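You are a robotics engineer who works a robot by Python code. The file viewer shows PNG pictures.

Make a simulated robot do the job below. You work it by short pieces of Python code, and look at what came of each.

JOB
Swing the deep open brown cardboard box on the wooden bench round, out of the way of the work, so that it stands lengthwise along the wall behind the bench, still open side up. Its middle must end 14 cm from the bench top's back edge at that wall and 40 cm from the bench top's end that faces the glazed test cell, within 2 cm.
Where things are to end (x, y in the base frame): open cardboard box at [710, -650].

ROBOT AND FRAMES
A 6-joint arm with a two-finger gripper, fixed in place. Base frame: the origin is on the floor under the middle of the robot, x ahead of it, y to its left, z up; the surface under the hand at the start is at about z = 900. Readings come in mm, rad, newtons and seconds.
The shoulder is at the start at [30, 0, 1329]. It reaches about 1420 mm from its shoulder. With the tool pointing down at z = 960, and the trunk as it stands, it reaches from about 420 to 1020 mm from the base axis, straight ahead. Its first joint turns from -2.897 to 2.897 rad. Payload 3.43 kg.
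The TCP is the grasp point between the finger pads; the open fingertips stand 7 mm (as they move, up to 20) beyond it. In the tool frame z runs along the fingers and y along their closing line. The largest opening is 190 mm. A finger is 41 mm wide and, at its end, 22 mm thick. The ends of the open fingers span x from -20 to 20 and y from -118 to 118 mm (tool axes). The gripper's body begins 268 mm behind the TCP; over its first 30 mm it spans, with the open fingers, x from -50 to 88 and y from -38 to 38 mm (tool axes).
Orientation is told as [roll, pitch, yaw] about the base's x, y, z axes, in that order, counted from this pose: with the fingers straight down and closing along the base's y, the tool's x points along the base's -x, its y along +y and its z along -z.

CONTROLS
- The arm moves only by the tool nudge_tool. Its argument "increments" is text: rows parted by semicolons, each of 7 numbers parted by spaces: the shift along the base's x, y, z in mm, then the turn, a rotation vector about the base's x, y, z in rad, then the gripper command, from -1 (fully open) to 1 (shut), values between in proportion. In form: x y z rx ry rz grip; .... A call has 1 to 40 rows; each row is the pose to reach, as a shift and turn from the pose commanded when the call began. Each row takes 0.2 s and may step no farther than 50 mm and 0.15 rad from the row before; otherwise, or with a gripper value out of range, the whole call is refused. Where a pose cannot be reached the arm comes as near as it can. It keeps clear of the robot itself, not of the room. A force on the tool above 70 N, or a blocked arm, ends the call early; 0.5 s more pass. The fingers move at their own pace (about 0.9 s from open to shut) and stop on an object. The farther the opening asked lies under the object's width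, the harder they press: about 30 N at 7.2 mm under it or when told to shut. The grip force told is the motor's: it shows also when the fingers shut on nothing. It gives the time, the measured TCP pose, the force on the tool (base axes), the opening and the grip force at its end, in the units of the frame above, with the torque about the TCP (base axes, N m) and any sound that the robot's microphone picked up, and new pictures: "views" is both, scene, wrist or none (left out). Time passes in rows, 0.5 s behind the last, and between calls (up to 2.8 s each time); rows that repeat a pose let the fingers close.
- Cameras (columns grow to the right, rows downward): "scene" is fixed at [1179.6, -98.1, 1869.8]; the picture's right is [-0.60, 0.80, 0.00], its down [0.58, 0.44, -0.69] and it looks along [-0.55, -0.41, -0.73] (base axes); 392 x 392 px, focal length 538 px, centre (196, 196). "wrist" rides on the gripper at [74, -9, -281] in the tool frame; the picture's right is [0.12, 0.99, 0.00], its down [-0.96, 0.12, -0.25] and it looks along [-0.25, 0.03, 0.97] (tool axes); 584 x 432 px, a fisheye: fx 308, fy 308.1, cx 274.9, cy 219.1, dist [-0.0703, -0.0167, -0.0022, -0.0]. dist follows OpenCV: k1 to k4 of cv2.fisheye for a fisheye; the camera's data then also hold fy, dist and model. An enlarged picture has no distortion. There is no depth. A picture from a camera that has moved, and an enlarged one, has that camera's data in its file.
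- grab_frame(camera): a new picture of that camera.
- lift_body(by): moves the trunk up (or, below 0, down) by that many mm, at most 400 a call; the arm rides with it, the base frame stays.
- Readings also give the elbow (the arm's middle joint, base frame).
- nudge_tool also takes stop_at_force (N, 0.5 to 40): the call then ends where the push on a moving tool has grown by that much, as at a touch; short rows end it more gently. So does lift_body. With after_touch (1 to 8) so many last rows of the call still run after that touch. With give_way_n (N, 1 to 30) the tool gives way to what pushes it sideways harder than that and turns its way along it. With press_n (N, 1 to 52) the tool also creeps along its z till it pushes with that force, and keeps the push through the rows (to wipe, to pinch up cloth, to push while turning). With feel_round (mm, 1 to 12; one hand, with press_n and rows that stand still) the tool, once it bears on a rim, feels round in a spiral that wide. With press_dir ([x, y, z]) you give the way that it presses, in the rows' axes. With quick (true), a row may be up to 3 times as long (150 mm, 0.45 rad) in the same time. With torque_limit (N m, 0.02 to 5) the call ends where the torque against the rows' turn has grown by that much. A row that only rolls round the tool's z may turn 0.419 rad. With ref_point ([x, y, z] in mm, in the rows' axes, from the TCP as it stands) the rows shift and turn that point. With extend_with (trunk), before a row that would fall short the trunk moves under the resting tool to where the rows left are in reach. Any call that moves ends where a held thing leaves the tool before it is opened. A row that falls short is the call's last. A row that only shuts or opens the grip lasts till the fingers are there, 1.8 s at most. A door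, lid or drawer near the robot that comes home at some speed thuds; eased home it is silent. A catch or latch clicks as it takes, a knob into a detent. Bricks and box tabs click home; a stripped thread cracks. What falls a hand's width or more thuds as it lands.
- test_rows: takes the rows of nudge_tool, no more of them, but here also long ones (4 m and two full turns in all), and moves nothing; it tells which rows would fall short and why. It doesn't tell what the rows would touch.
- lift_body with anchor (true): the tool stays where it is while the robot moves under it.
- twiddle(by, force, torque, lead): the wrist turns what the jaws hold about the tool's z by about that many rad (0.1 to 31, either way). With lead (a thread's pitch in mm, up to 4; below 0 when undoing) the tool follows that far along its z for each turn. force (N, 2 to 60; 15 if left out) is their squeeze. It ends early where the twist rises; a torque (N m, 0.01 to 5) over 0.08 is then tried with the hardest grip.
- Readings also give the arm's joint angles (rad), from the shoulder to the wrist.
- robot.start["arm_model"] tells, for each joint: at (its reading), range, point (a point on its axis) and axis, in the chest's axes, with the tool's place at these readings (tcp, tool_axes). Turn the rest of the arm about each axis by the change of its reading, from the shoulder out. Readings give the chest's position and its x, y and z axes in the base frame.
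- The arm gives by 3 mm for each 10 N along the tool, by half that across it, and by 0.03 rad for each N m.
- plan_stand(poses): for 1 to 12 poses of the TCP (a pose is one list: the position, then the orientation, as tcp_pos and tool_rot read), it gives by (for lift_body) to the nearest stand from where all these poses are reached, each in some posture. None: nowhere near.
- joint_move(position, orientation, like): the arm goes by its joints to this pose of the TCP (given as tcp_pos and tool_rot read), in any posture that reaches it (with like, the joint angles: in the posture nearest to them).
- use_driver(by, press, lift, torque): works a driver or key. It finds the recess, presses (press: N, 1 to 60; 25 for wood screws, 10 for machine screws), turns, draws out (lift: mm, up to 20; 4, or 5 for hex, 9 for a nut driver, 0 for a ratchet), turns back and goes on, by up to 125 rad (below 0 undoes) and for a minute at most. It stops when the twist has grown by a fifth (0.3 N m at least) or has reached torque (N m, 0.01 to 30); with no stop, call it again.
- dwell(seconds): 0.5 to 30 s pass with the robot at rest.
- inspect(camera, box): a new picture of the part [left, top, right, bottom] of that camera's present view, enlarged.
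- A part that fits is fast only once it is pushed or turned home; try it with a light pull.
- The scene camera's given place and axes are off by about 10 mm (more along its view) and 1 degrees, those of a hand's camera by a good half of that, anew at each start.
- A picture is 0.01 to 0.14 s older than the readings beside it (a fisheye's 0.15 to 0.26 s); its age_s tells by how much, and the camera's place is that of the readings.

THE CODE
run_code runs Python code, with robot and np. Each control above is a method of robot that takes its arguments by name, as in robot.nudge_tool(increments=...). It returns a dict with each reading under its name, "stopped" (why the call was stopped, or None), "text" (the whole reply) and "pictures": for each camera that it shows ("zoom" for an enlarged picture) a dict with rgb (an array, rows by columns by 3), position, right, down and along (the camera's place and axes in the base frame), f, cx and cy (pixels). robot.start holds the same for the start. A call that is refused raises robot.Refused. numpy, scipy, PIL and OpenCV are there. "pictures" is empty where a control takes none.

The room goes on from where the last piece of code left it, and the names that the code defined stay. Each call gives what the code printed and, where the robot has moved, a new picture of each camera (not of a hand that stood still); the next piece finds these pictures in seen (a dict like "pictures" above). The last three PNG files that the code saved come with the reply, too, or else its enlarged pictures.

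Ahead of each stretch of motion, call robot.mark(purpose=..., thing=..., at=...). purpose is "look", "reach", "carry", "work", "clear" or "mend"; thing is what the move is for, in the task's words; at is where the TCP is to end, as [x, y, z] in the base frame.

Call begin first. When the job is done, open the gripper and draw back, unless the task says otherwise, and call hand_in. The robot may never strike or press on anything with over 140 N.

Request:
begin()

```text
The code runs in /workdir/runs/start0.
clock: 0.0
tcp_pos: [552.0, -490.5, 1211.4]
tool_rot: [0.0, 0.0, 0.0]
contact_force: [1.0, 0.1, 0.0]
ft_torque: [0.01, -0.02, 0.01]
opening: 190.0
grasp_force: 0.2
joint angles: [0.754, 0.513, 0.0, 1.578, 0.0, 1.051, -0.754]
elbow: [261.5, -218.7, 1805.0]
trunk travel left (down, up): [-306.0, 134.0]
chest position: [1.5, -0.8, 1327.0]
chest axes: [[1.0, -0.0001, -0.0007], [0.0001, 1.0, 0.0001], [0.0007, -0.0001, 1.0]]
at 0 s; pictures: scene, wrist
```

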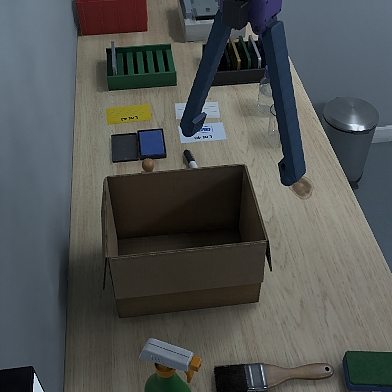

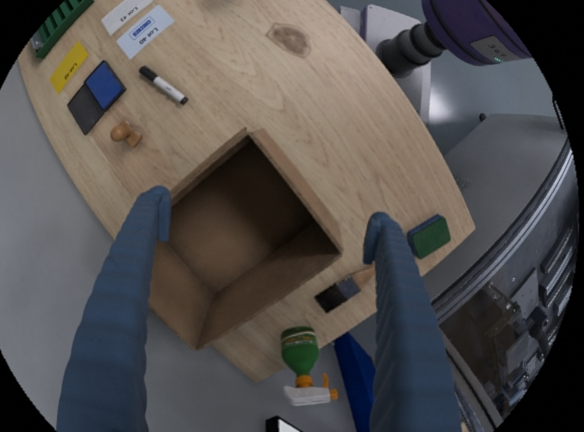

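```python
from PIL import Image
import cv2
print(robot.start.keys())
for k,p in robot.start['pictures'].items():
    print(k,{a:b for a,b in p.items() if a!='rgb'})
print(robot.start['arm_model'])
S0=robot.start['pictures']['scene'];W0=robot.start['pictures']['wrist']
Image.fromarray(S0['rgb']).resize((1176,1176),Image.LANCZOS).save('s.png')
Image.fromarray(W0['rgb']).resize((584*2,432*2),Image.LANCZOS).save('w.png')
```

```text
dict_keys(['stopped', 'text', 'clock', 'tcp_pos', 'tool_rot', 'contact_force', 'ft_torque', 'opening', 'grasp_force', 'joint angles', 'elbow', 'trunk travel left (down, up)', 'chest position', 'chest axes', 'pictures', 'arm_model'])
scene {'position': array([1179.6,  -98.1, 1869.8]), 'right': array([-0.5996,  0.8003,  0.    ]), 'down': array([ 0.5808,  0.4352, -0.688 ]), 'along': array([-0.5506, -0.4125, -0.7257]), 'f': 538.5, 'cx': 196.0, 'cy': 196.0, 'age_s': 0.068}
wrist {'position': array([ 477.9, -497.5, 1491.7]), 'right': array([-1.191e-01,  9.929e-01,  2.000e-04]), 'down': array([0.9624, 0.1154, 0.2459]), 'along': array([ 0.2442,  0.0294, -0.9693]), 'f': 308.0, 'cx': 274.9, 'cy': 219.1, 'fy': 308.1, 'dist': array([-0.0703, -0.0167, -0.0022, -0.    ]), 'model': 'fisheye', 'age_s': 0.18}
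{'at': [0.75433, 0.5133, 0.0, 1.5776, 0.0, 1.05069, -0.75433], 'range': [[-2.86234, 2.86234], [-1.46608, 2.05949], [0.0, 0.0], [0.03491, 2.56563], [-2.86234, 2.86234], [-2.00713, 2.00713], [-3.00197, 3.00197]], 'point': [[29.2, 0.1, -176.5], [29.1, 0.1, 1.5], [90.2, -57.4, 150.5], [261.3, -218.4, 476.1], [364.6, -315.5, 446.9], [549.6, -489.3, 301.7], [549.7, -489.3, 231.7]], 'axis': [[0.0007, -0.0001, -1.0], [0.6849, 0.7287, 0.0004], [0.0, 0.0, 0.0], [0.6849, 0.7287, 0.0004], [0.6327, -0.5943, -0.4965], [0.6848, 0.7287, 0.0003], [0.0006, -0.0001, -1.0]], 'slides': [False, False, False, False, False, False, False], 'tcp': [549.9, -489.3, -113.3], 'tool_axes': [[-1.0, 0.0, -0.0006], [0.0, 1.0, -0.0001], [0.0006, -0.0001, -1.0]]}
at 0 s; pictures: s.png, w.png
```

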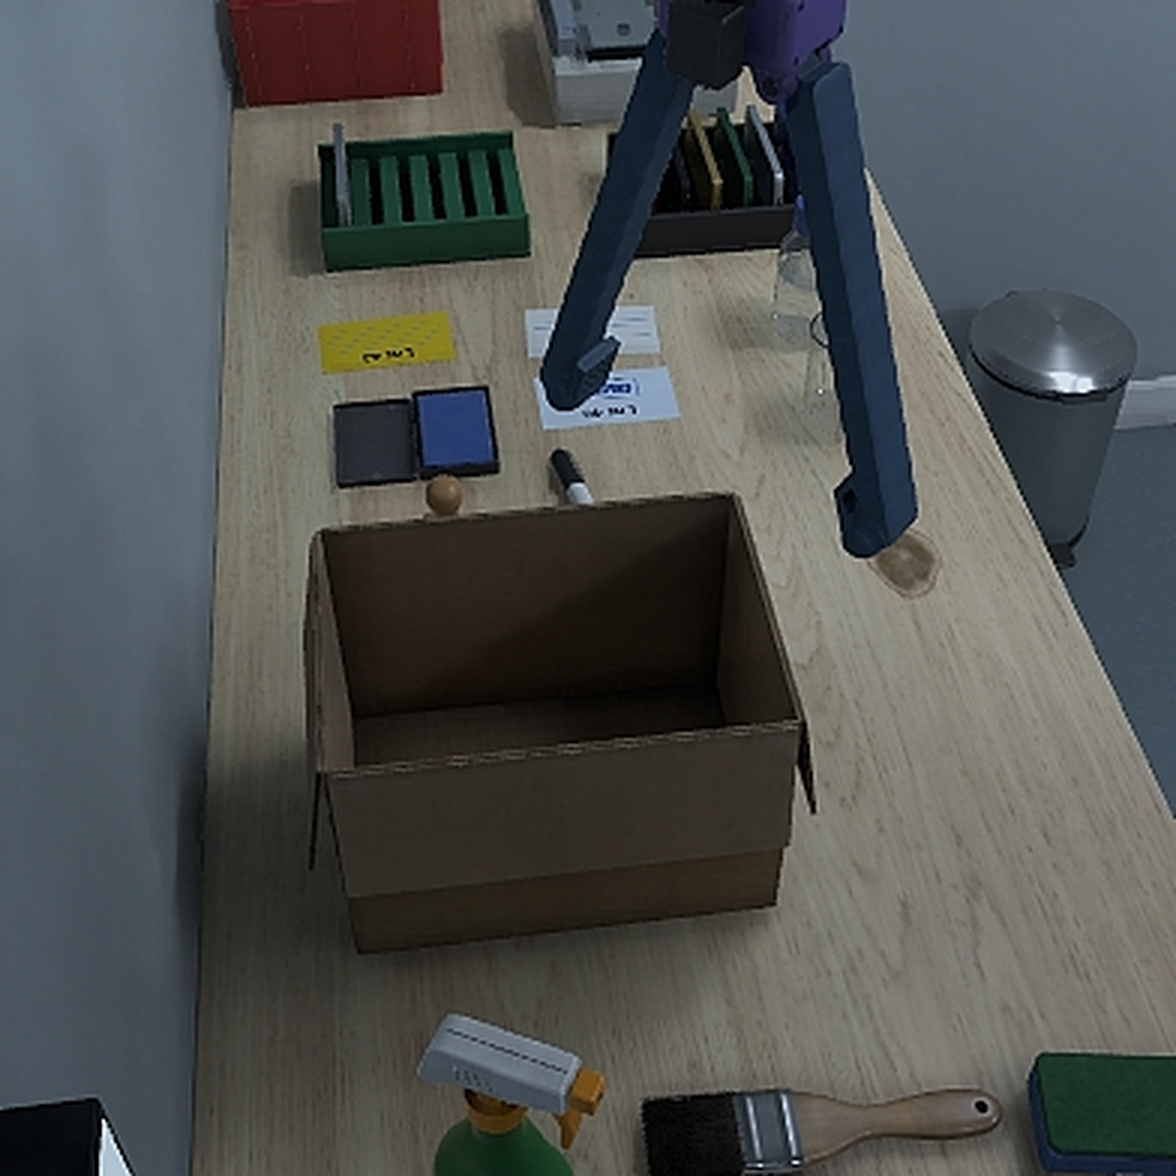

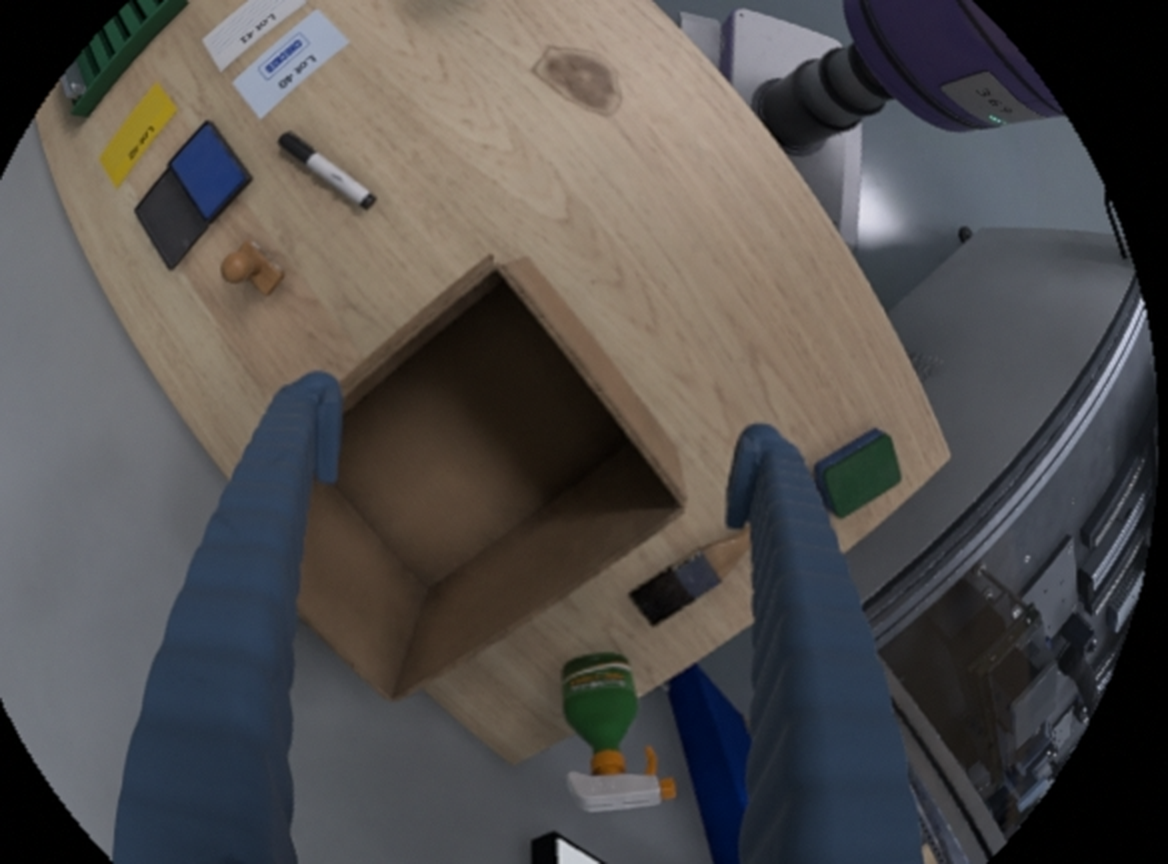

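```python
Z1=robot.inspect(camera='scene',box=[85,145,285,345])['pictures']['zoom']
print({a:b for a,b in Z1.items() if a!='rgb'},Z1['rgb'].shape)
Z2=robot.inspect(camera='wrist',box=[130,110,370,370])['pictures']['zoom']
print({a:b for a,b in Z2.items() if a!='rgb'},Z2['rgb'].shape)
```

```text
{'position': array([1179.6,  -98.1, 1869.8]), 'right': array([-0.5996,  0.8003,  0.    ]), 'down': array([ 0.5808,  0.4352, -0.688 ]), 'along': array([-0.5506, -0.4125, -0.7257]), 'f': 1055.5, 'cx': 217.6, 'cy': 100.0, 'age_s': 0.068} (392, 392, 3)
{'position': array([ 477.9, -497.5, 1491.7]), 'right': array([-1.191e-01,  9.929e-01,  2.000e-04]), 'down': array([0.9624, 0.1154, 0.2459]), 'along': array([ 0.2442,  0.0294, -0.9693]), 'f': 565.5, 'cx': 357.1, 'cy': 235.5, 'age_s': 0.18} (584, 584, 3)
at 0 s; pictures: 002_zoom.png, 003_zoom.png
```

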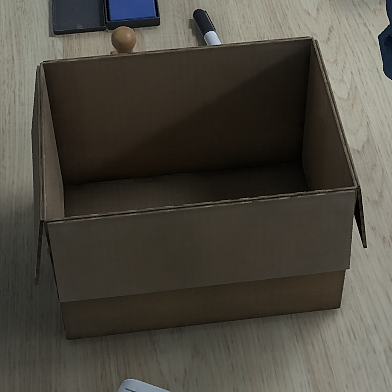

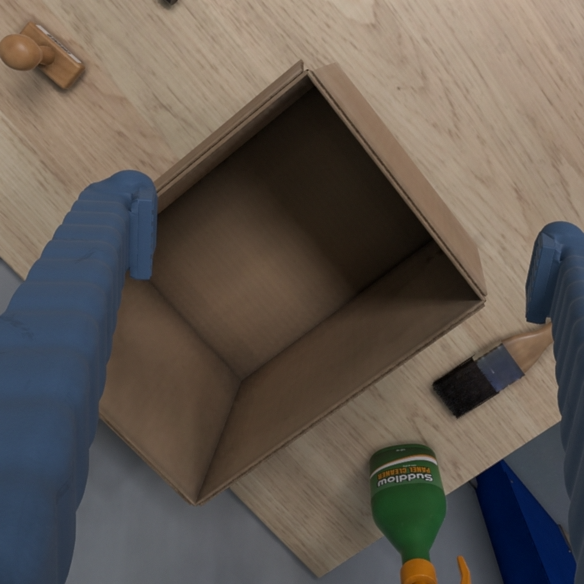

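```python
def ray(p,u,v):
    if p.get('model')=='fisheye':
        K=np.array([[p['f'],0,p['cx']],[0,p['fy'],p['cy']],[0,0,1.]])
        x,y=cv2.fisheye.undistortPoints(np.array([[[u,v]]],float),K,np.array(p['dist'],float))[0,0]
    else:
        x,y=(u-p['cx'])/p['f'],(v-p['cy'])/p['f']
    d=p['along']+x*p['right']+y*p['down']
    return np.array(p['position']),d/np.linalg.norm(d)
def onz(p,u,v,z):
    o,d=ray(p,u,v);return o+d*(z-o[2])/d[2]
def tri(*rs):
    A=np.zeros((3,3));b=np.zeros(3)
    for o,d in rs:
        M=np.eye(3)-np.outer(d,d);A+=M;b+=M@o
    X=np.linalg.solve(A,b)
    return X.round(1),[round(np.linalg.norm(np.cross(X-o,d)),1) for o,d in rs]
def proj(p,X):
    X=np.atleast_2d(X)-p['position']
    c=np.stack([X@p['right'],X@p['down'],X@p['along']],-1)
    if p.get('model')=='fisheye':
        r=np.hypot(c[:,0],c[:,1]);th=np.arctan2(r,c[:,2]);k=p['dist']
        td=th*(1+k[0]*th**2+k[1]*th**4+k[2]*th**6+k[3]*th**8)
        return np.stack([p['cx']+p['f']*td*c[:,0]/r,p['cy']+p['fy']*td*c[:,1]/r],-1)
    return np.stack([p['cx']+p['f']*c[:,0]/c[:,2],p['cy']+p['f']*c[:,1]/c[:,2]],-1)
print('rim far right',tri(ray(Z1,313,38),ray(Z2,310,72)))
print('rim near right',tri(ray(Z1,357,188),ray(Z2,483,299)))
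print('rim near left',tri(ray(Z1,46,222),ray(Z2,196,503)))
print('stamp',tri(ray(Z1,124,39),ray(Z2,19,51)))
print('knot',tri(ray(S0,908/3,563/3),ray(W0,580/2,79/2)))
print('yellow card',tri(ray(S0,323/3,373/3),ray(W0,117/2,186/2)),tri(ray(S0,457/3,361/3),ray(W0,177/2,110/2)))
print('blue card',tri(ray(S0,544/3,429/3),ray(W0,260/2,118/2)),tri(ray(S0,680/3,417/3),ray(W0,348/2,43/2)))
print('bottom near',onz(Z1,67,339,900),onz(Z1,340,308,900))
print('back edge scene',[onz(S0,u/3,v/3,900).round() for u,v in[(233,112),(215,580),(192,1150)]])
print('front edge scene',[onz(S0,u/3,v/3,900).round() for u,v in[(880,200),(1176,820)]])
print('wrist edge',[onz(W0,u/2,v/2,900).round() for u,v in[(38,125),(120,325),(225,475),(425,692),(515,764),(640,695),(950,457),(850,250),(670,20)]])
def ortho(p,z,x0=100,x1=1200,y0=-1150,y1=-50):
    xs,ys=np.meshgrid(np.arange(x0,x1),np.arange(y1,y0,-1))
    uv=proj(p,np.stack([xs.ravel(),ys.ravel(),np.full(xs.size,z)],-1)).reshape(*xs.shape,2).astype(np.float32)-0.5
    im=cv2.remap(p['rgb'],uv[...,0],uv[...,1],cv2.INTER_CUBIC)
    for x in range(x0,x1,100): cv2.line(im,(x-x0,0),(x-x0,8),(255,0,0),1);cv2.putText(im,str(x),(x-x0,20),0,.4,(255,0,0))
    for y in range(-1100,y1,100): cv2.line(im,(0,y1-y),(8,y1-y),(255,0,0),1);cv2.putText(im,str(y),(10,y1-y),0,.4,(255,0,0))
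    cv2.circle(im,(710-x0,y1+650),5,(255,0,0),2)
    return im
Image.fromarray(ortho(S0,900)).save('os.png');Image.fromarray(ortho(W0,900)).save('ow.png')
```

```text
rim far right (array([ 463.9, -520.4, 1097.6]), [np.float64(11.0), np.float64(11.0)])
rim near right (array([ 610. , -375.9, 1094. ]), [np.float64(11.7), np.float64(11.7)])
rim near left (array([ 810.3, -580.1, 1098.5]), [np.float64(9.3), np.float64(9.3)])
stamp (array([ 476.2, -785.2,  964.4]), [np.float64(13.0), np.float64(13.0)])
knot (array([ 233.6, -479.2,  859.7]), [np.float64(17.1), np.float64(17.1)])
yellow card (array([  372.4, -1025.3,   912.4]), [np.float64(13.6), np.float64(13.6)]) (array([ 285.8, -937. ,  914.9]), [np.float64(16.2), np.float64(16.2)])
blue card (array([ 307.2, -817.4,  902. ]), [np.float64(14.8), np.float64(14.8)]) (array([ 213. , -733.4,  891.3]), [np.float64(15.5), np.float64(15.5)])
bottom near [ 812.64767167 -569.13894207  900.        ] [ 610.20709297 -361.50750189  900.        ]
back edge scene [array([   86., -1427.,   900.]), array([ 622., -903.,  900.]), array([ 977., -558.,  900.])]
front edge scene [array([-202., -742.,  900.]), array([ 373., -167.,  900.])]
wrist edge [array([  217., -1343.,   900.]), array([  548., -1018.,   900.]), array([ 714., -844.,  900.]), array([ 964., -593.,  900.]), array([1076., -472.,  900.]), array([ 935., -332.,  900.]), array([592.,  12., 900.]), array([ 385., -188.,  900.]), array([ 164., -408.,  900.])]
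at 0 s; pictures: os.png, ow.png
```

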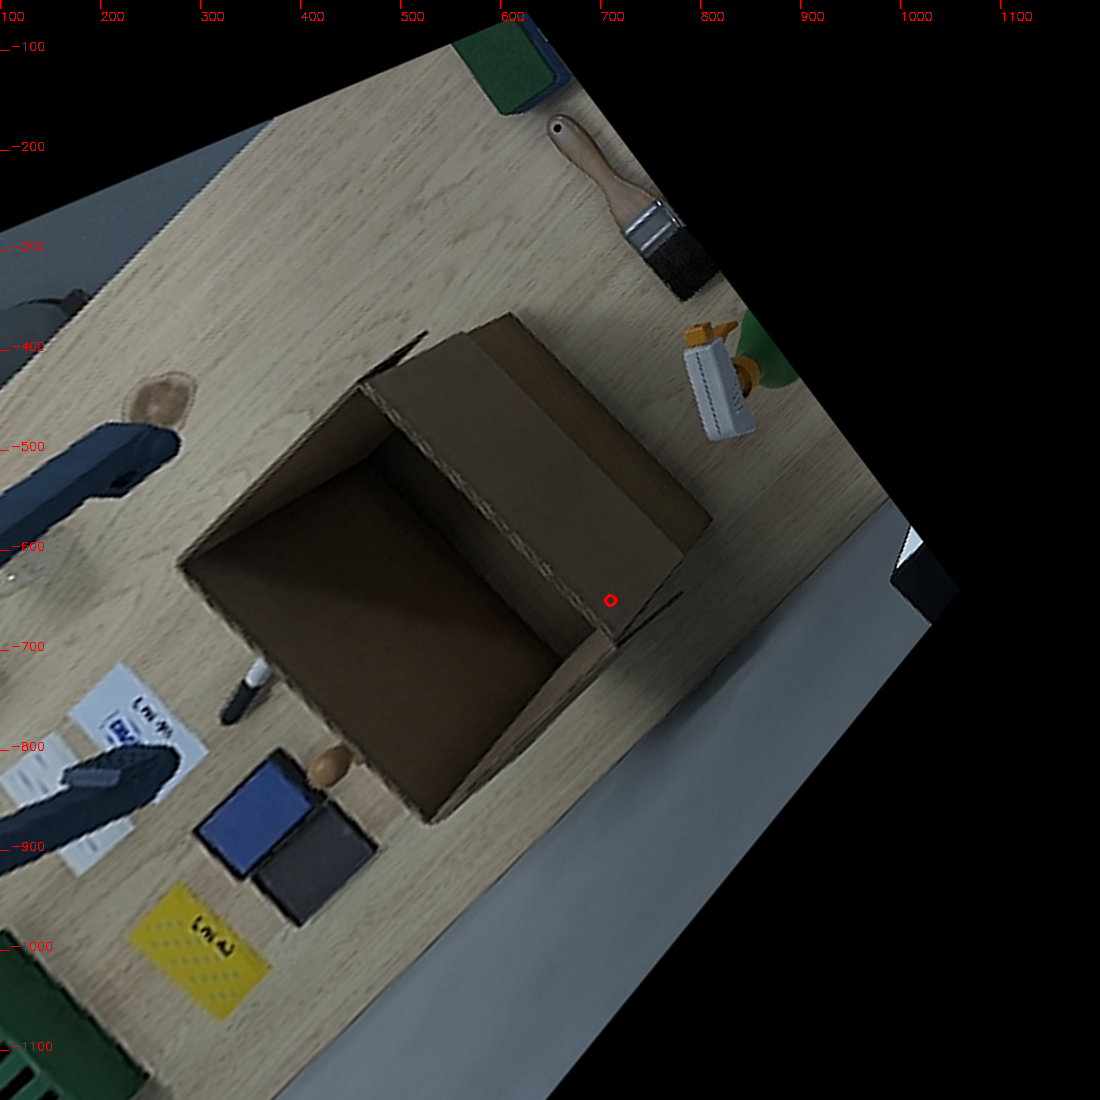

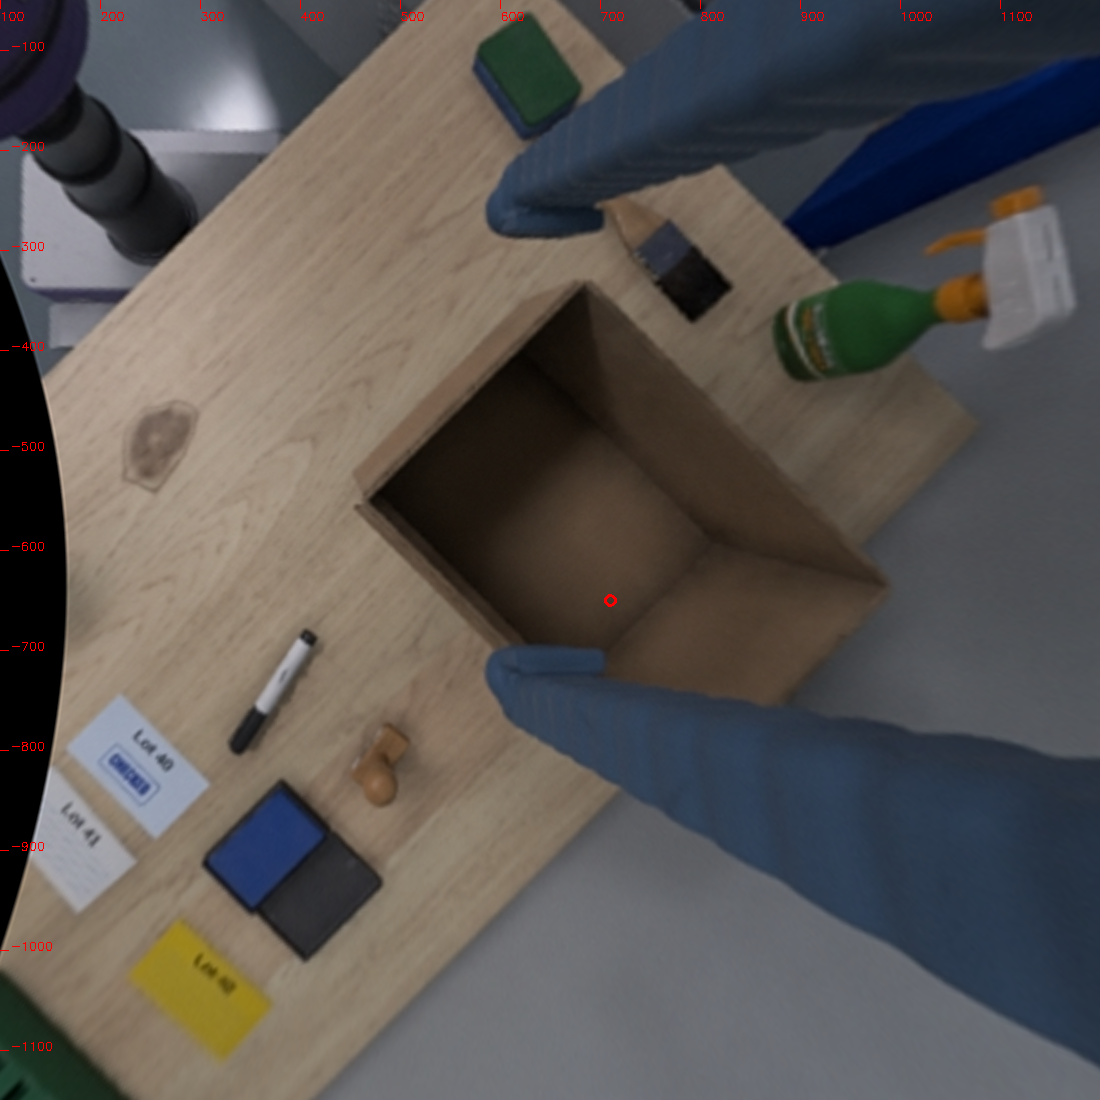

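```python
def zoom(cam,box,name=None,s=2,gam=0.7):
    p=robot.inspect(camera=cam,box=box)['pictures']['zoom']
    if name:
        im=(255*(p['rgb']/255.)**gam).astype(np.uint8)
        Image.fromarray(im).resize((im.shape[1]*s,im.shape[0]*s),Image.LANCZOS).save(name)
    return p
Z3=zoom('scene',[170,70,320,220],'a.png',3)
Z4=zoom('scene',[200,200,310,310],'b.png',3)
Z5=zoom('wrist',[205,105,295,195],'c.png',2)
```

```text
at 0 s; pictures: a.png, b.png, c.png
```

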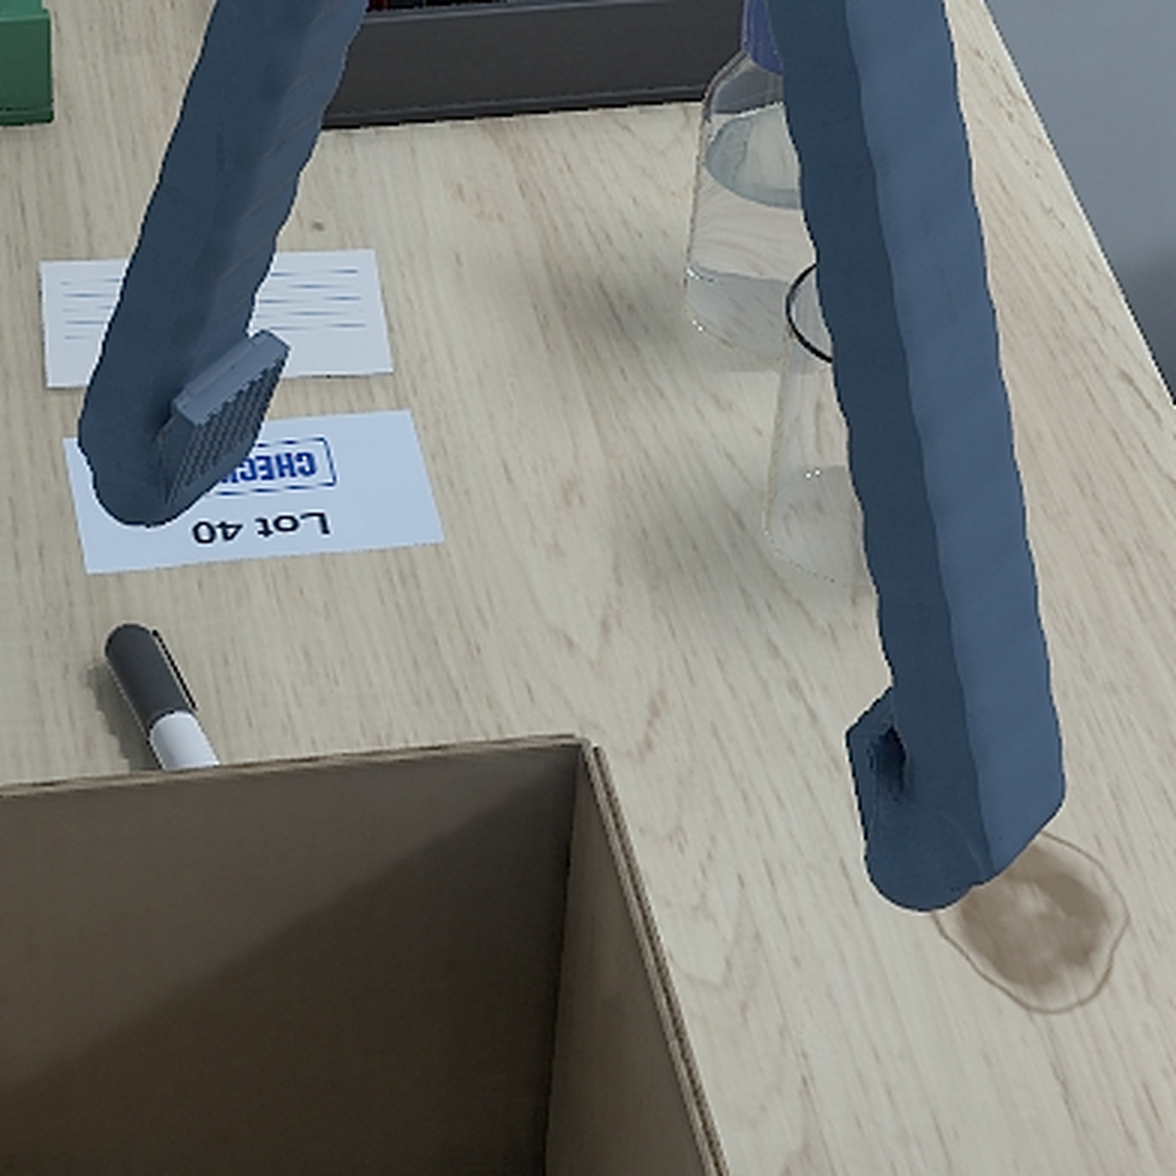

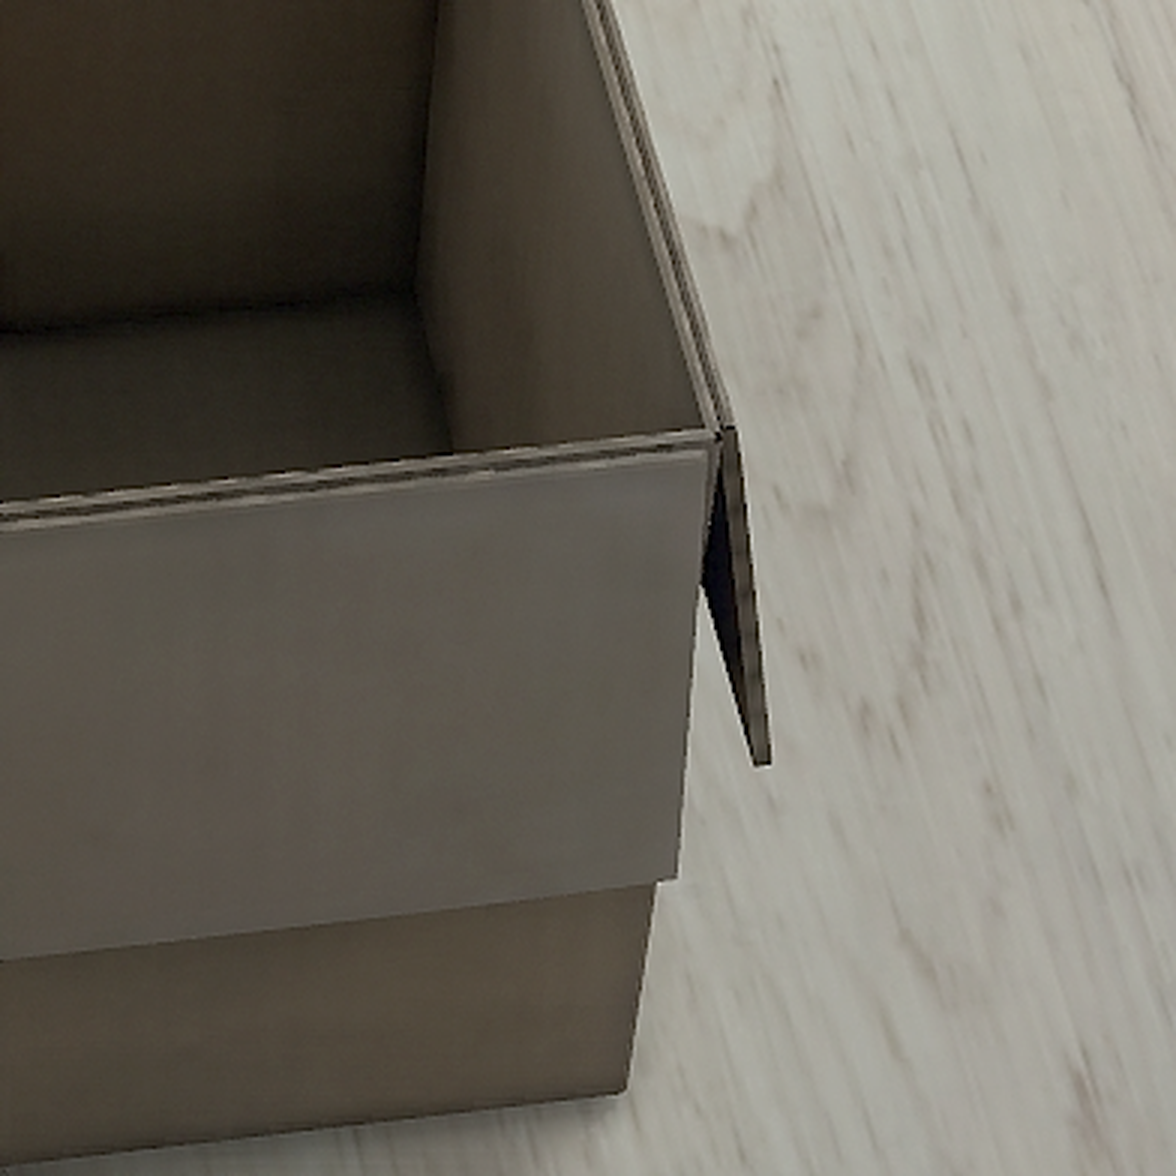

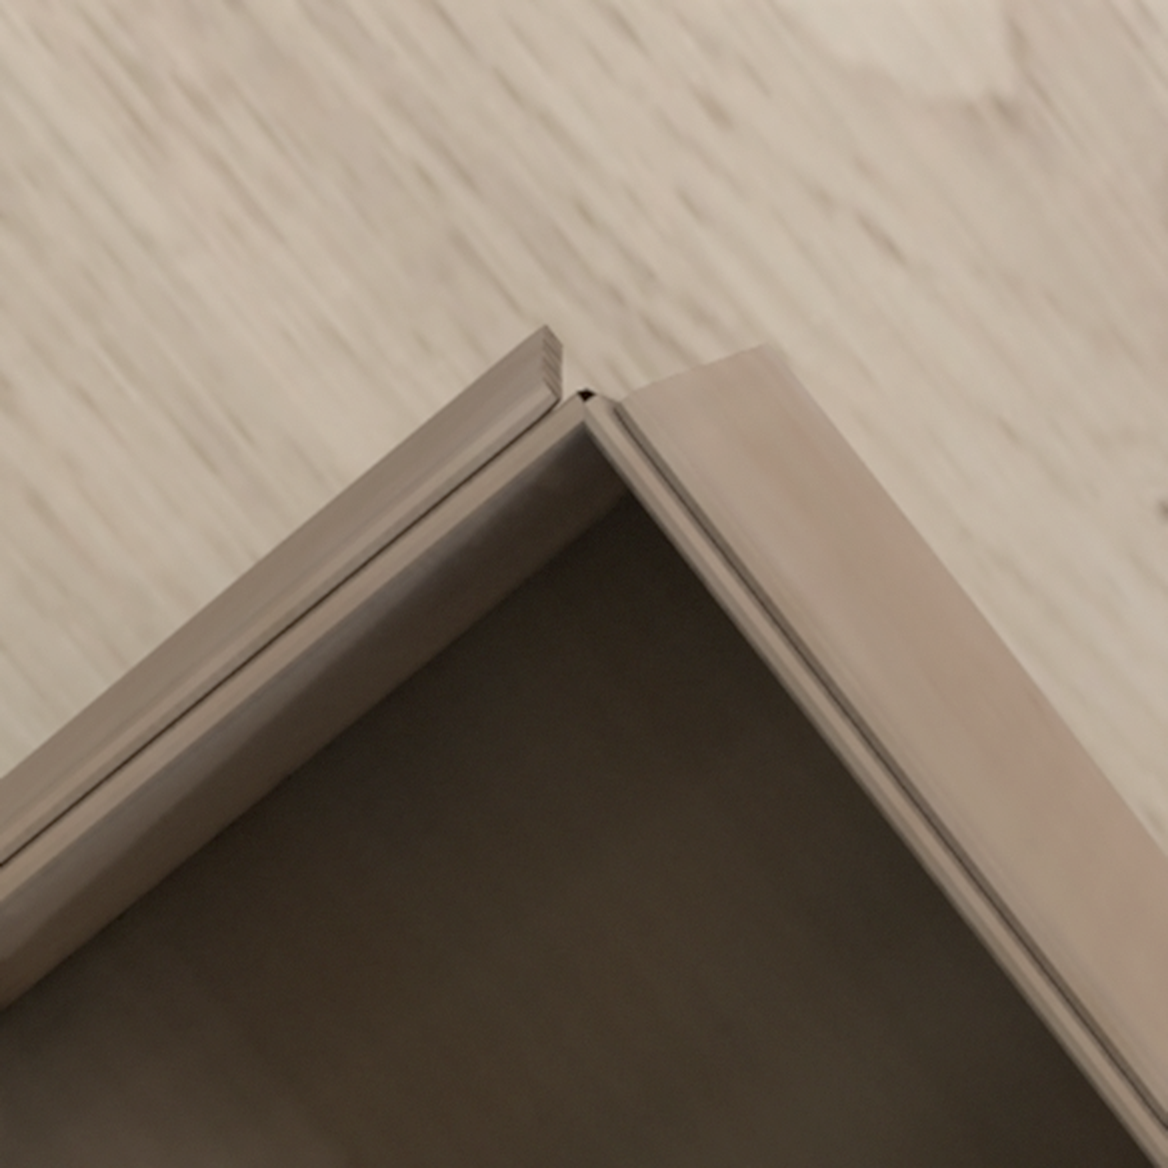

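```python
print('black thing',tri(ray(S0,100/3,1100/3),ray(W0,555/2,833/2)))
print('spray top',tri(ray(S0,450/3,1018/3),ray(W0,580/2,808/2)),tri(ray(S0,598/3,1085/3),ray(W0,672/2,790/2)))
def sheet(cam,cs,name,half,T=392):
    ps=[];ims=[]
    for (u,v) in cs:
        p=zoom(cam,[int(u-half),int(v-half),int(u+half),int(v+half)])
        n=p['rgb'].shape[0];s=T/n
        q=dict(p);q['f']=p['f']*s;q['cx']=p['cx']*s;q['cy']=p['cy']*s
        im=cv2.resize((255*(p['rgb']/255.)**.65).astype(np.uint8),(T,T),interpolation=cv2.INTER_AREA);q['rgb']=im
        ps.append(q);ims.append(im)
    while len(ims)%3: ims.append(np.zeros_like(ims[0]))
    Image.fromarray(np.vstack([np.hstack(ims[i:i+3]) for i in range(0,len(ims),3)])).save(name)
    return ps
SA=sheet('scene',[(107,177),(245,165),(267,240),(109,258),(120,317),(259,302),(130,120),(205,135),(140,150)],'a.png',33,400)
WA=sheet('wrist',[(250,135),(341,252),(197,348),(214,292),(257,380),(473,228),(70,68),(145,35),(97,97)],'b.png',33,400)
```

```text
black thing (array([1014.2, -468.5, 1105. ]), [np.float64(46.2), np.float64(46.2)])
spray top (array([ 899.4, -409.2, 1123. ]), [np.float64(11.2), np.float64(11.2)]) (array([ 881. , -328. , 1114.6]), [np.float64(10.2), np.float64(10.2)])
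at 0 s; pictures: a.png, b.png
```

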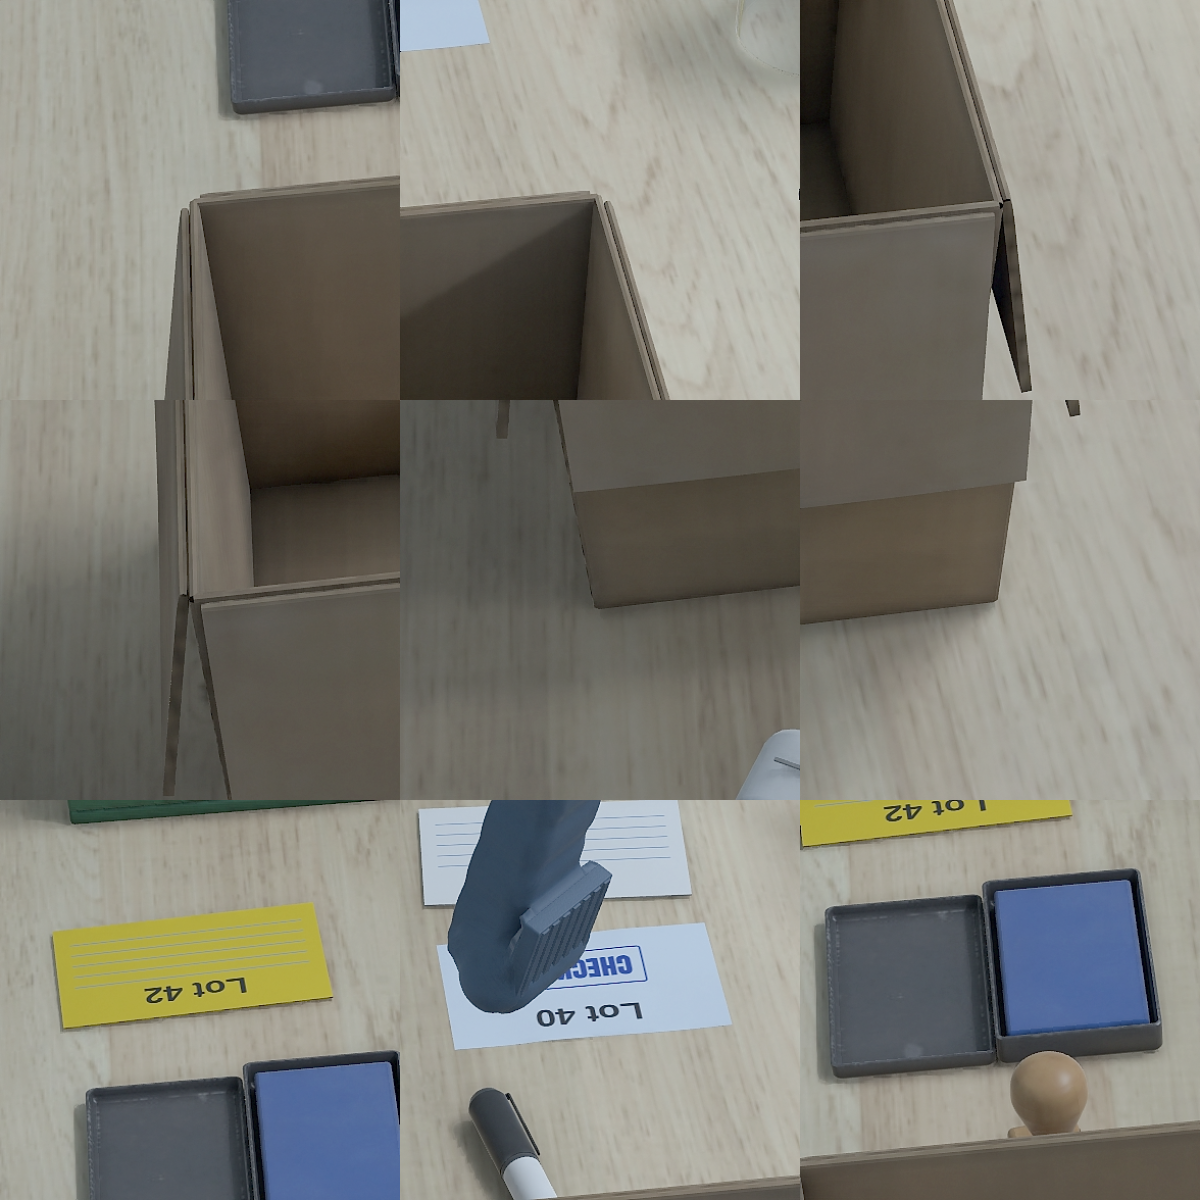

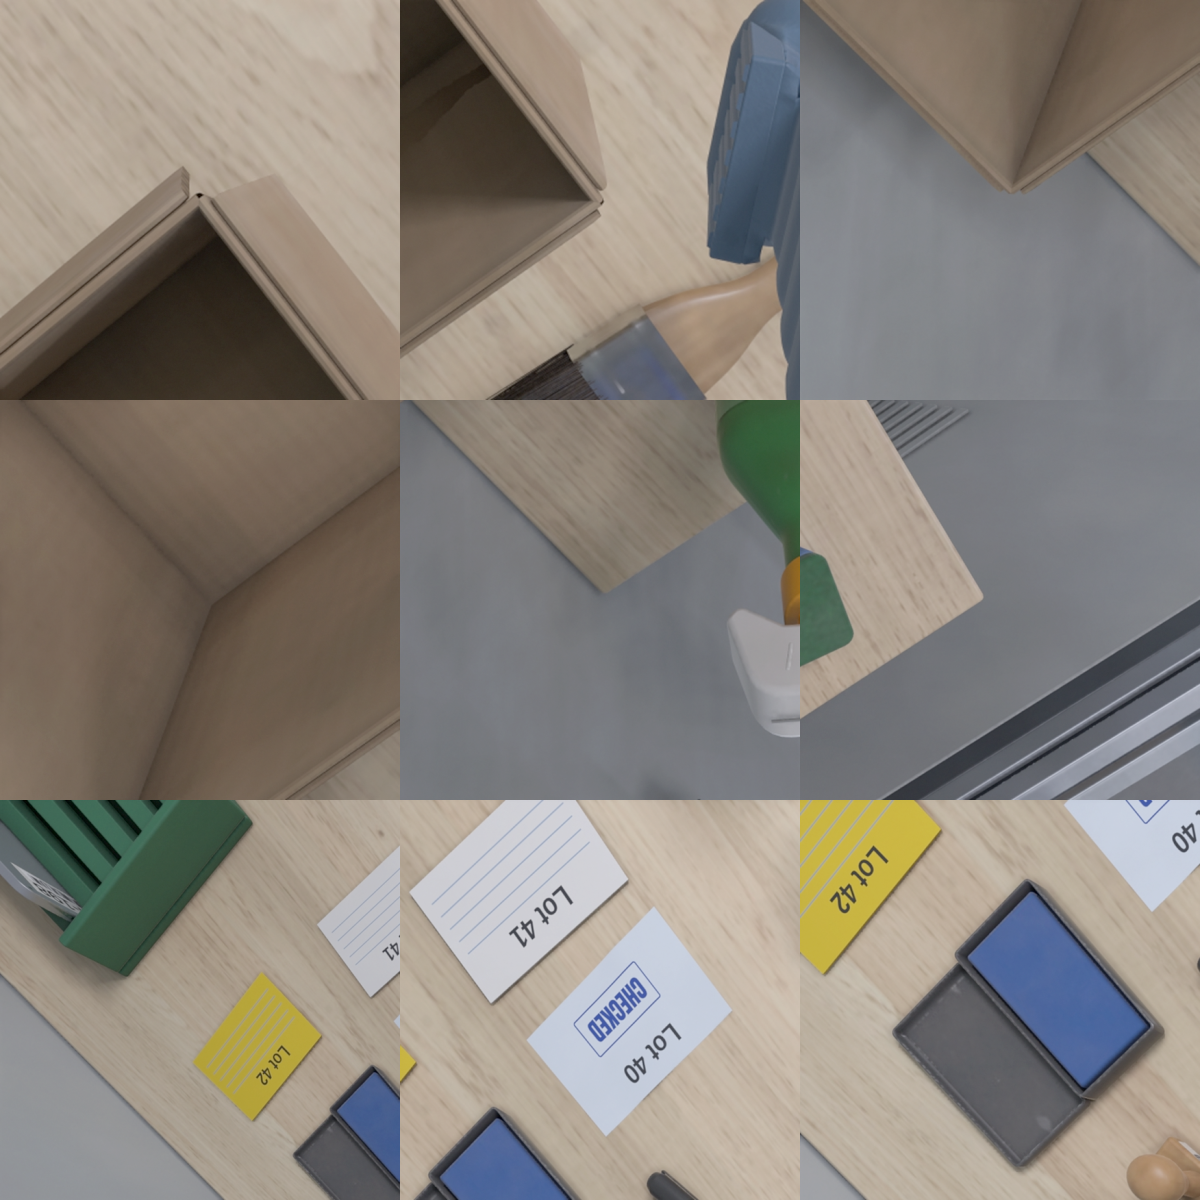

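```python
from scipy.optimize import least_squares
from scipy.spatial.transform import Rotation as Ro
np.set_printoptions(suppress=True,precision=3,linewidth=160)
def T(ps,u,v,n=400): return (ps[int(v//n)*3+int(u//n)],u%n,v%n)
def corr(p,e):
    Rm=np.stack([p['right'],p['down'],p['along']],1);q=dict(p)
    q['position']=p['position']+Rm@e[:3];R2=Rm@Ro.from_rotvec(e[3:]).as_matrix()
    q['right'],q['down'],q['along']=R2.T;return q
def ab(X): X=np.asarray(X);return np.array([(X[0]+X[1])/2**.5,(X[0]-X[1])/2**.5,*X[2:]])
def xy(a,b,z): return np.array([(a+b)/2**.5,(a-b)/2**.5,z])
# obs: (cam, pic,u,v, name)
obs=[('s',*T(SA,200,205),('rim',0,-1,1)),('s',*T(SA,594,201),('rim',0,-1,-1)),('s',*T(SA,995,202),('rim',0,1,-1)),('s',*T(SA,195,594),('rim',0,1,1)),
('s',*T(SA,595,609),('bot',0,1,1)),('s',*T(SA,999,601),('bot',0,1,-1)),
('w',*T(WA,200,204),('rim',0,-1,-1)),('w',*T(WA,590,201),('rim',0,1,-1)),('w',*T(WA,1013,184),('rim',0,1,1)),('w',*T(WA,213,604),('inb',0,1,1)),
('s',*T(SA,53,932),'y1'),('s',*T(SA,313,903),'y2'),('s',*T(SA,332,996),'y3'),('s',*T(SA,63,1027),'y4'),
('w',*T(WA,194,1063),'y1'),('w',*T(WA,262,972),'y2'),('w',*T(WA,321,1035),'y3'),('w',*T(WA,252,1120),'y4'),
('s',*T(SA,437,945),'b1'),('s',*T(SA,704,923),'b2'),('s',*T(SA,732,1024),'b3'),('s',*T(SA,455,1049),'b4'),
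('w',*T(WA,527,1040),'b1'),('w',*T(WA,654,907),'b2'),('w',*T(WA,732,1010),'b3'),('w',*T(WA,606,1136),'b4'),
('w',*T(WA,605,594),'cb'),('w',*T(WA,985,598),'cf')]
edges=[('s',S0,233/3,112/3,'back'),('s',S0,215/3,580/3,'back'),('s',S0,192/3,1150/3,'back'),('s',S0,880/3,200/3,'front'),('s',S0,392,820/3,'front'),
('w',*T(WA,414,401),'back'),('w',*T(WA,1,976),'back'),('w',*T(WA,224,1199),'back'),('w',*T(WA,866,401),'front'),('w',*T(WA,801,714),'end'),('w',*T(WA,747,503),'end')]
P0={'es':np.zeros(6),'ew':np.zeros(6),'dim':np.array([198.,282,197]),'box0':np.array([61.,839,0]),'bench':np.array([435.,1100,0,700,900])}
def boxpt(P,k,da,db,z):
    a,b,t=P['box%d'%k][:3];c=xy(a,b,0);R=Ro.from_rotvec([0,0,t]).as_matrix()
    return c+R@xy(da,db,0)+[0,0,P['bench'][4]+z]
def benchpt(P,da,db):
    a,b,t,D,z=P['bench'];return xy(a,b,z)+Ro.from_rotvec([0,0,t]).apply(xy(da,db,0))
def point(P,n):
    W,L,H=P['dim']
    if isinstance(n,tuple):
        t,k,sa,sb=n
        if t=='rim':return boxpt(P,k,sa*W/2,sb*L/2,H)
        if t=='bot':return boxpt(P,k,sa*(W/2+3.5),sb*(L/2+3.5),0)
        if t=='inb':return boxpt(P,k,sa*W/2,sb*L/2,4)
    if n=='cb':return benchpt(P,0,0)
    if n=='cf':return benchpt(P,0,-P['bench'][3])
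    return np.array([*P[n],P['bench'][4]+.7]) if len(P[n])==2 else P[n]
def fit(P0,obs,edges):
    P0=dict(P0)
    for c,p,u,v,n in obs:
        if isinstance(n,str) and n not in P0 and n not in('cb','cf'):P0[n]=onz(p,u,v,900)[:2]
    ks=list(P0);sz=np.cumsum([0]+[len(P0[k]) for k in ks])
    un=lambda x:{k:x[sz[i]:sz[i+1]] for i,k in enumerate(ks)}
    def res(x):
        P=un(x);r=[]
        for c,p,u,v,n in obs:
            r+=list((proj(corr(p,P['e'+c]),point(P,n))[0]-[u,v])/max(2,p['f']*.0008))
        for c,p,u,v,n in edges:
            X=onz(corr(p,P['e'+c]),u,v,P['bench'][4])-benchpt(P,0,0)
            d=ab(Ro.from_rotvec([0,0,-P['bench'][2]]).apply(X))
            r.append({'back':d[1],'front':d[1]+P['bench'][3],'end':d[0]}[n]/2.5)
        r+=list(P['es']/[7,7,12,.012,.012,.012])+list(P['ew']/[4,4,6,.007,.007,.007])+[(P['bench'][4]-900)/4]
        return np.array(r)
    s=least_squares(res,np.concatenate([P0[k] for k in ks]),x_scale='jac')
    sd=un(np.sqrt(np.diag(np.linalg.inv(s.jac.T@s.jac))));P=un(s.x)
    for k in ks:
        if len(P[k])>2:print(k,P[k],'+-',sd[k])
    print(s.fun.round(1));return P
P=fit(P0,obs,edges)
print('target by bench',benchpt(P,-400,-140))
sc=corr(SA[5],P['es'])
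```

```text
es [-6.812  7.031  2.158  0.011 -0.01  -0.003] +- [4.894 4.039 9.002 0.002 0.004 0.004]
ew [ 1.176 -2.185 -2.691 -0.008  0.007  0.   ] +- [3.663 3.646 4.538 0.002 0.003 0.005]
dim [204.281 284.42  200.113] +- [1.872 2.446 1.957]
box0 [ 60.743 848.081  -0.003] +- [3.931 3.851 0.006]
bench [ 437.827 1099.397    0.001  697.745  901.132] +- [5.478 5.135 0.005 5.947 3.663]
[-0.2  0.   0.1 -0.2 -1.6 -0.1  1.2 -0.3 -0.5  0.6  0.7  0.7 -0.3  0.3  1.  -0.5 -0.5 -0.4 -0.5  0.2  0.   0.3  0.  -0.1  0.   0.   0.1  0.1 -0.2 -0.2  0.
  0.1 -0.1  0.  -0.2  0.1  0.2 -0.3  0.1 -0.5  0.1 -0.3  0.2 -0.3 -0.1  0.2  0.1  0.3  0.   0.2 -0.   0.3 -0.1 -0.1  0.2 -0.2 -0.4 -0.2  0.3  0.  -0.8 -0.
  0.5 -0.2  0.2 -1.   0.4 -1.   1.   0.2  0.9 -0.9 -0.3  0.3 -0.5 -0.4 -1.1  1.   0.   0.3]
target by bench [ 705.28  -651.93   901.132]
at 0 s; pictures: none, as the robot has not moved
```

```python
ss=lambda t:(lambda t:t*t*(3-2*t))(np.clip(t,0,1))
def fmt(rows): return '; '.join(' '.join('%.4f'%v for v in r) for r in rows)
def show(r): print({k:r[k] for k in('stopped','clock','tcp_pos','tool_rot','contact_force','ft_torque','opening','grasp_force')})
G=xy(169.2,848.2,1080.);p0=np.array(robot.start['tcp_pos']);d=G-p0
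g70=1-2*64/190
N=15;rows=[]
for i in range(1,N+1):
    t=i/N;h=ss(t/.7);v=ss((t-.3)/.7)
    rows.append([d[0]*h,d[1]*h,d[2]*v,0,0,(-np.pi/4-.003)*h,-1+(g70+1)*ss(t/.55)])
print(np.array(rows));print(robot.test_rows(increments=fmt(rows))['text'])
F=xy(40,960.5-108.5,1080)
print(robot.test_rows(increments=fmt([rows[-1],[*(F-p0),0,0,np.pi/4,1]]))['text'])
robot.mark(purpose='reach',thing='open cardboard box',at=G.round().tolist())
r=robot.nudge_tool(increments=fmt(rows));print(r['text'])
```

```text
[[   4.266    0.264   -0.       0.       0.      -0.02    -0.946]
 [  15.908    0.986   -0.       0.       0.      -0.075   -0.804]
 [  33.189    2.057   -0.       0.       0.      -0.156   -0.601]
 [  54.375    3.37    -0.       0.       0.      -0.256   -0.367]
 [  77.731    4.817   -0.866    0.       0.      -0.366   -0.129]
 [ 101.52     6.291   -7.279    0.       0.      -0.478    0.084]
 [ 124.008    7.685  -18.8      0.       0.      -0.584    0.244]
 [ 143.459    8.89   -34.067    0.       0.      -0.676    0.323]
 [ 158.137    9.8    -51.717    0.       0.      -0.745    0.326]
 [ 166.308   10.306  -70.389    0.       0.      -0.783    0.326]
 [ 167.41    10.374  -88.721    0.       0.      -0.788    0.326]
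 [ 167.41    10.374 -105.35     0.       0.      -0.788    0.326]
 [ 167.41    10.374 -118.914    0.       0.      -0.788    0.326]
 [ 167.41    10.374 -128.052    0.       0.      -0.788    0.326]
 [ 167.41    10.374 -131.4      0.       0.      -0.788    0.326]]
every row is in reach
every row is in reach
clock: 4.0
tcp_pos: [717.1, -479.7, 1081.6]
tool_rot: [-0.002, -0.002, -0.788]
contact_force: [-0.2, -0.2, 0.4]
ft_torque: [-0.01, -0.04, 0.01]
opening: 64.1
grasp_force: 0.1
joint angles: [0.607, 0.819, 0.0, 1.304, -0.003, 1.018, 0.183]
elbow: [399.0, -254.7, 1685.7]
joints allow a turn about the tool's z of: [2.793, -3.142]
trunk travel left (down, up): [-306.0, 134.0]
chest position: [1.7, -0.7, 1327.0]
chest axes: [[1.0, 0.0, -0.0008], [0.0, 1.0, 0.0], [0.0008, 0.0, 1.0]]
at 4 s; pictures: scene, wrist
```

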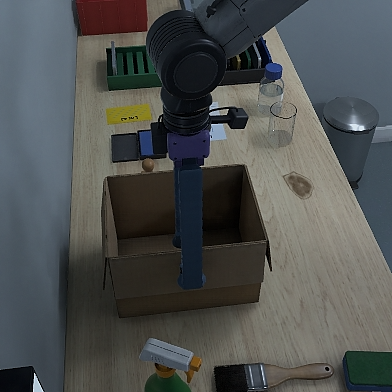

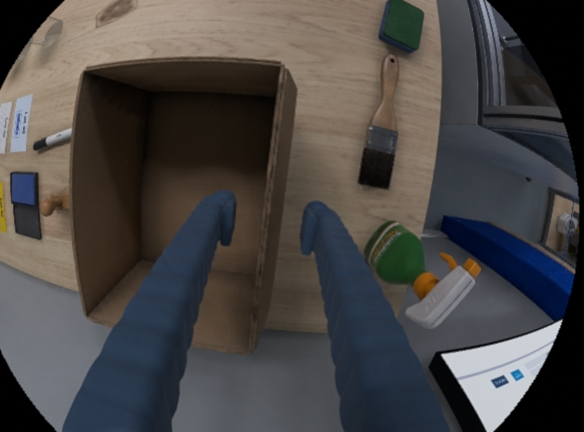

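```python
W1=seen['wrist'];r1=r
names=[('rim',0,-1,-1),('rim',0,1,-1),('rim',0,1,1),('rim',0,-1,1),'cf','b4']
w=corr(W1,P['ew']);cs=[proj(w,point(P,n))[0] for n in names];print(cs)
cs=[np.clip(c,[33,33],[550,398]) for c in cs]+[(300,330),(425,200),(40,275)]
WB=sheet('wrist',cs,'b.png',33,400)
for i,n in enumerate(names):print(n,proj(corr(WB[i],P['ew']),point(P,n))[0]+[400*(i%3),400*(i//3)])
Z6=zoom('wrist',[205,160,335,290],'a.png',2)
```

```text
[array([86.686, 73.865]), array([283.555,  70.873]), array([250.845, 351.562]), array([ 90.418, 317.472]), array([435.134,  -5.632]), array([ 26.727, 152.532])]
('rim', 0, -1, -1) [259.418 250.824]
('rim', 0, 1, -1) [599.087 224.309]
('rim', 0, 1, 1) [1012.693  184.504]
('rim', 0, -1, 1) [241.163 573.149]
cf [614.559 464.158]
b4 [1029.423  625.016]
at 4 s; pictures: b.png, a.png
```

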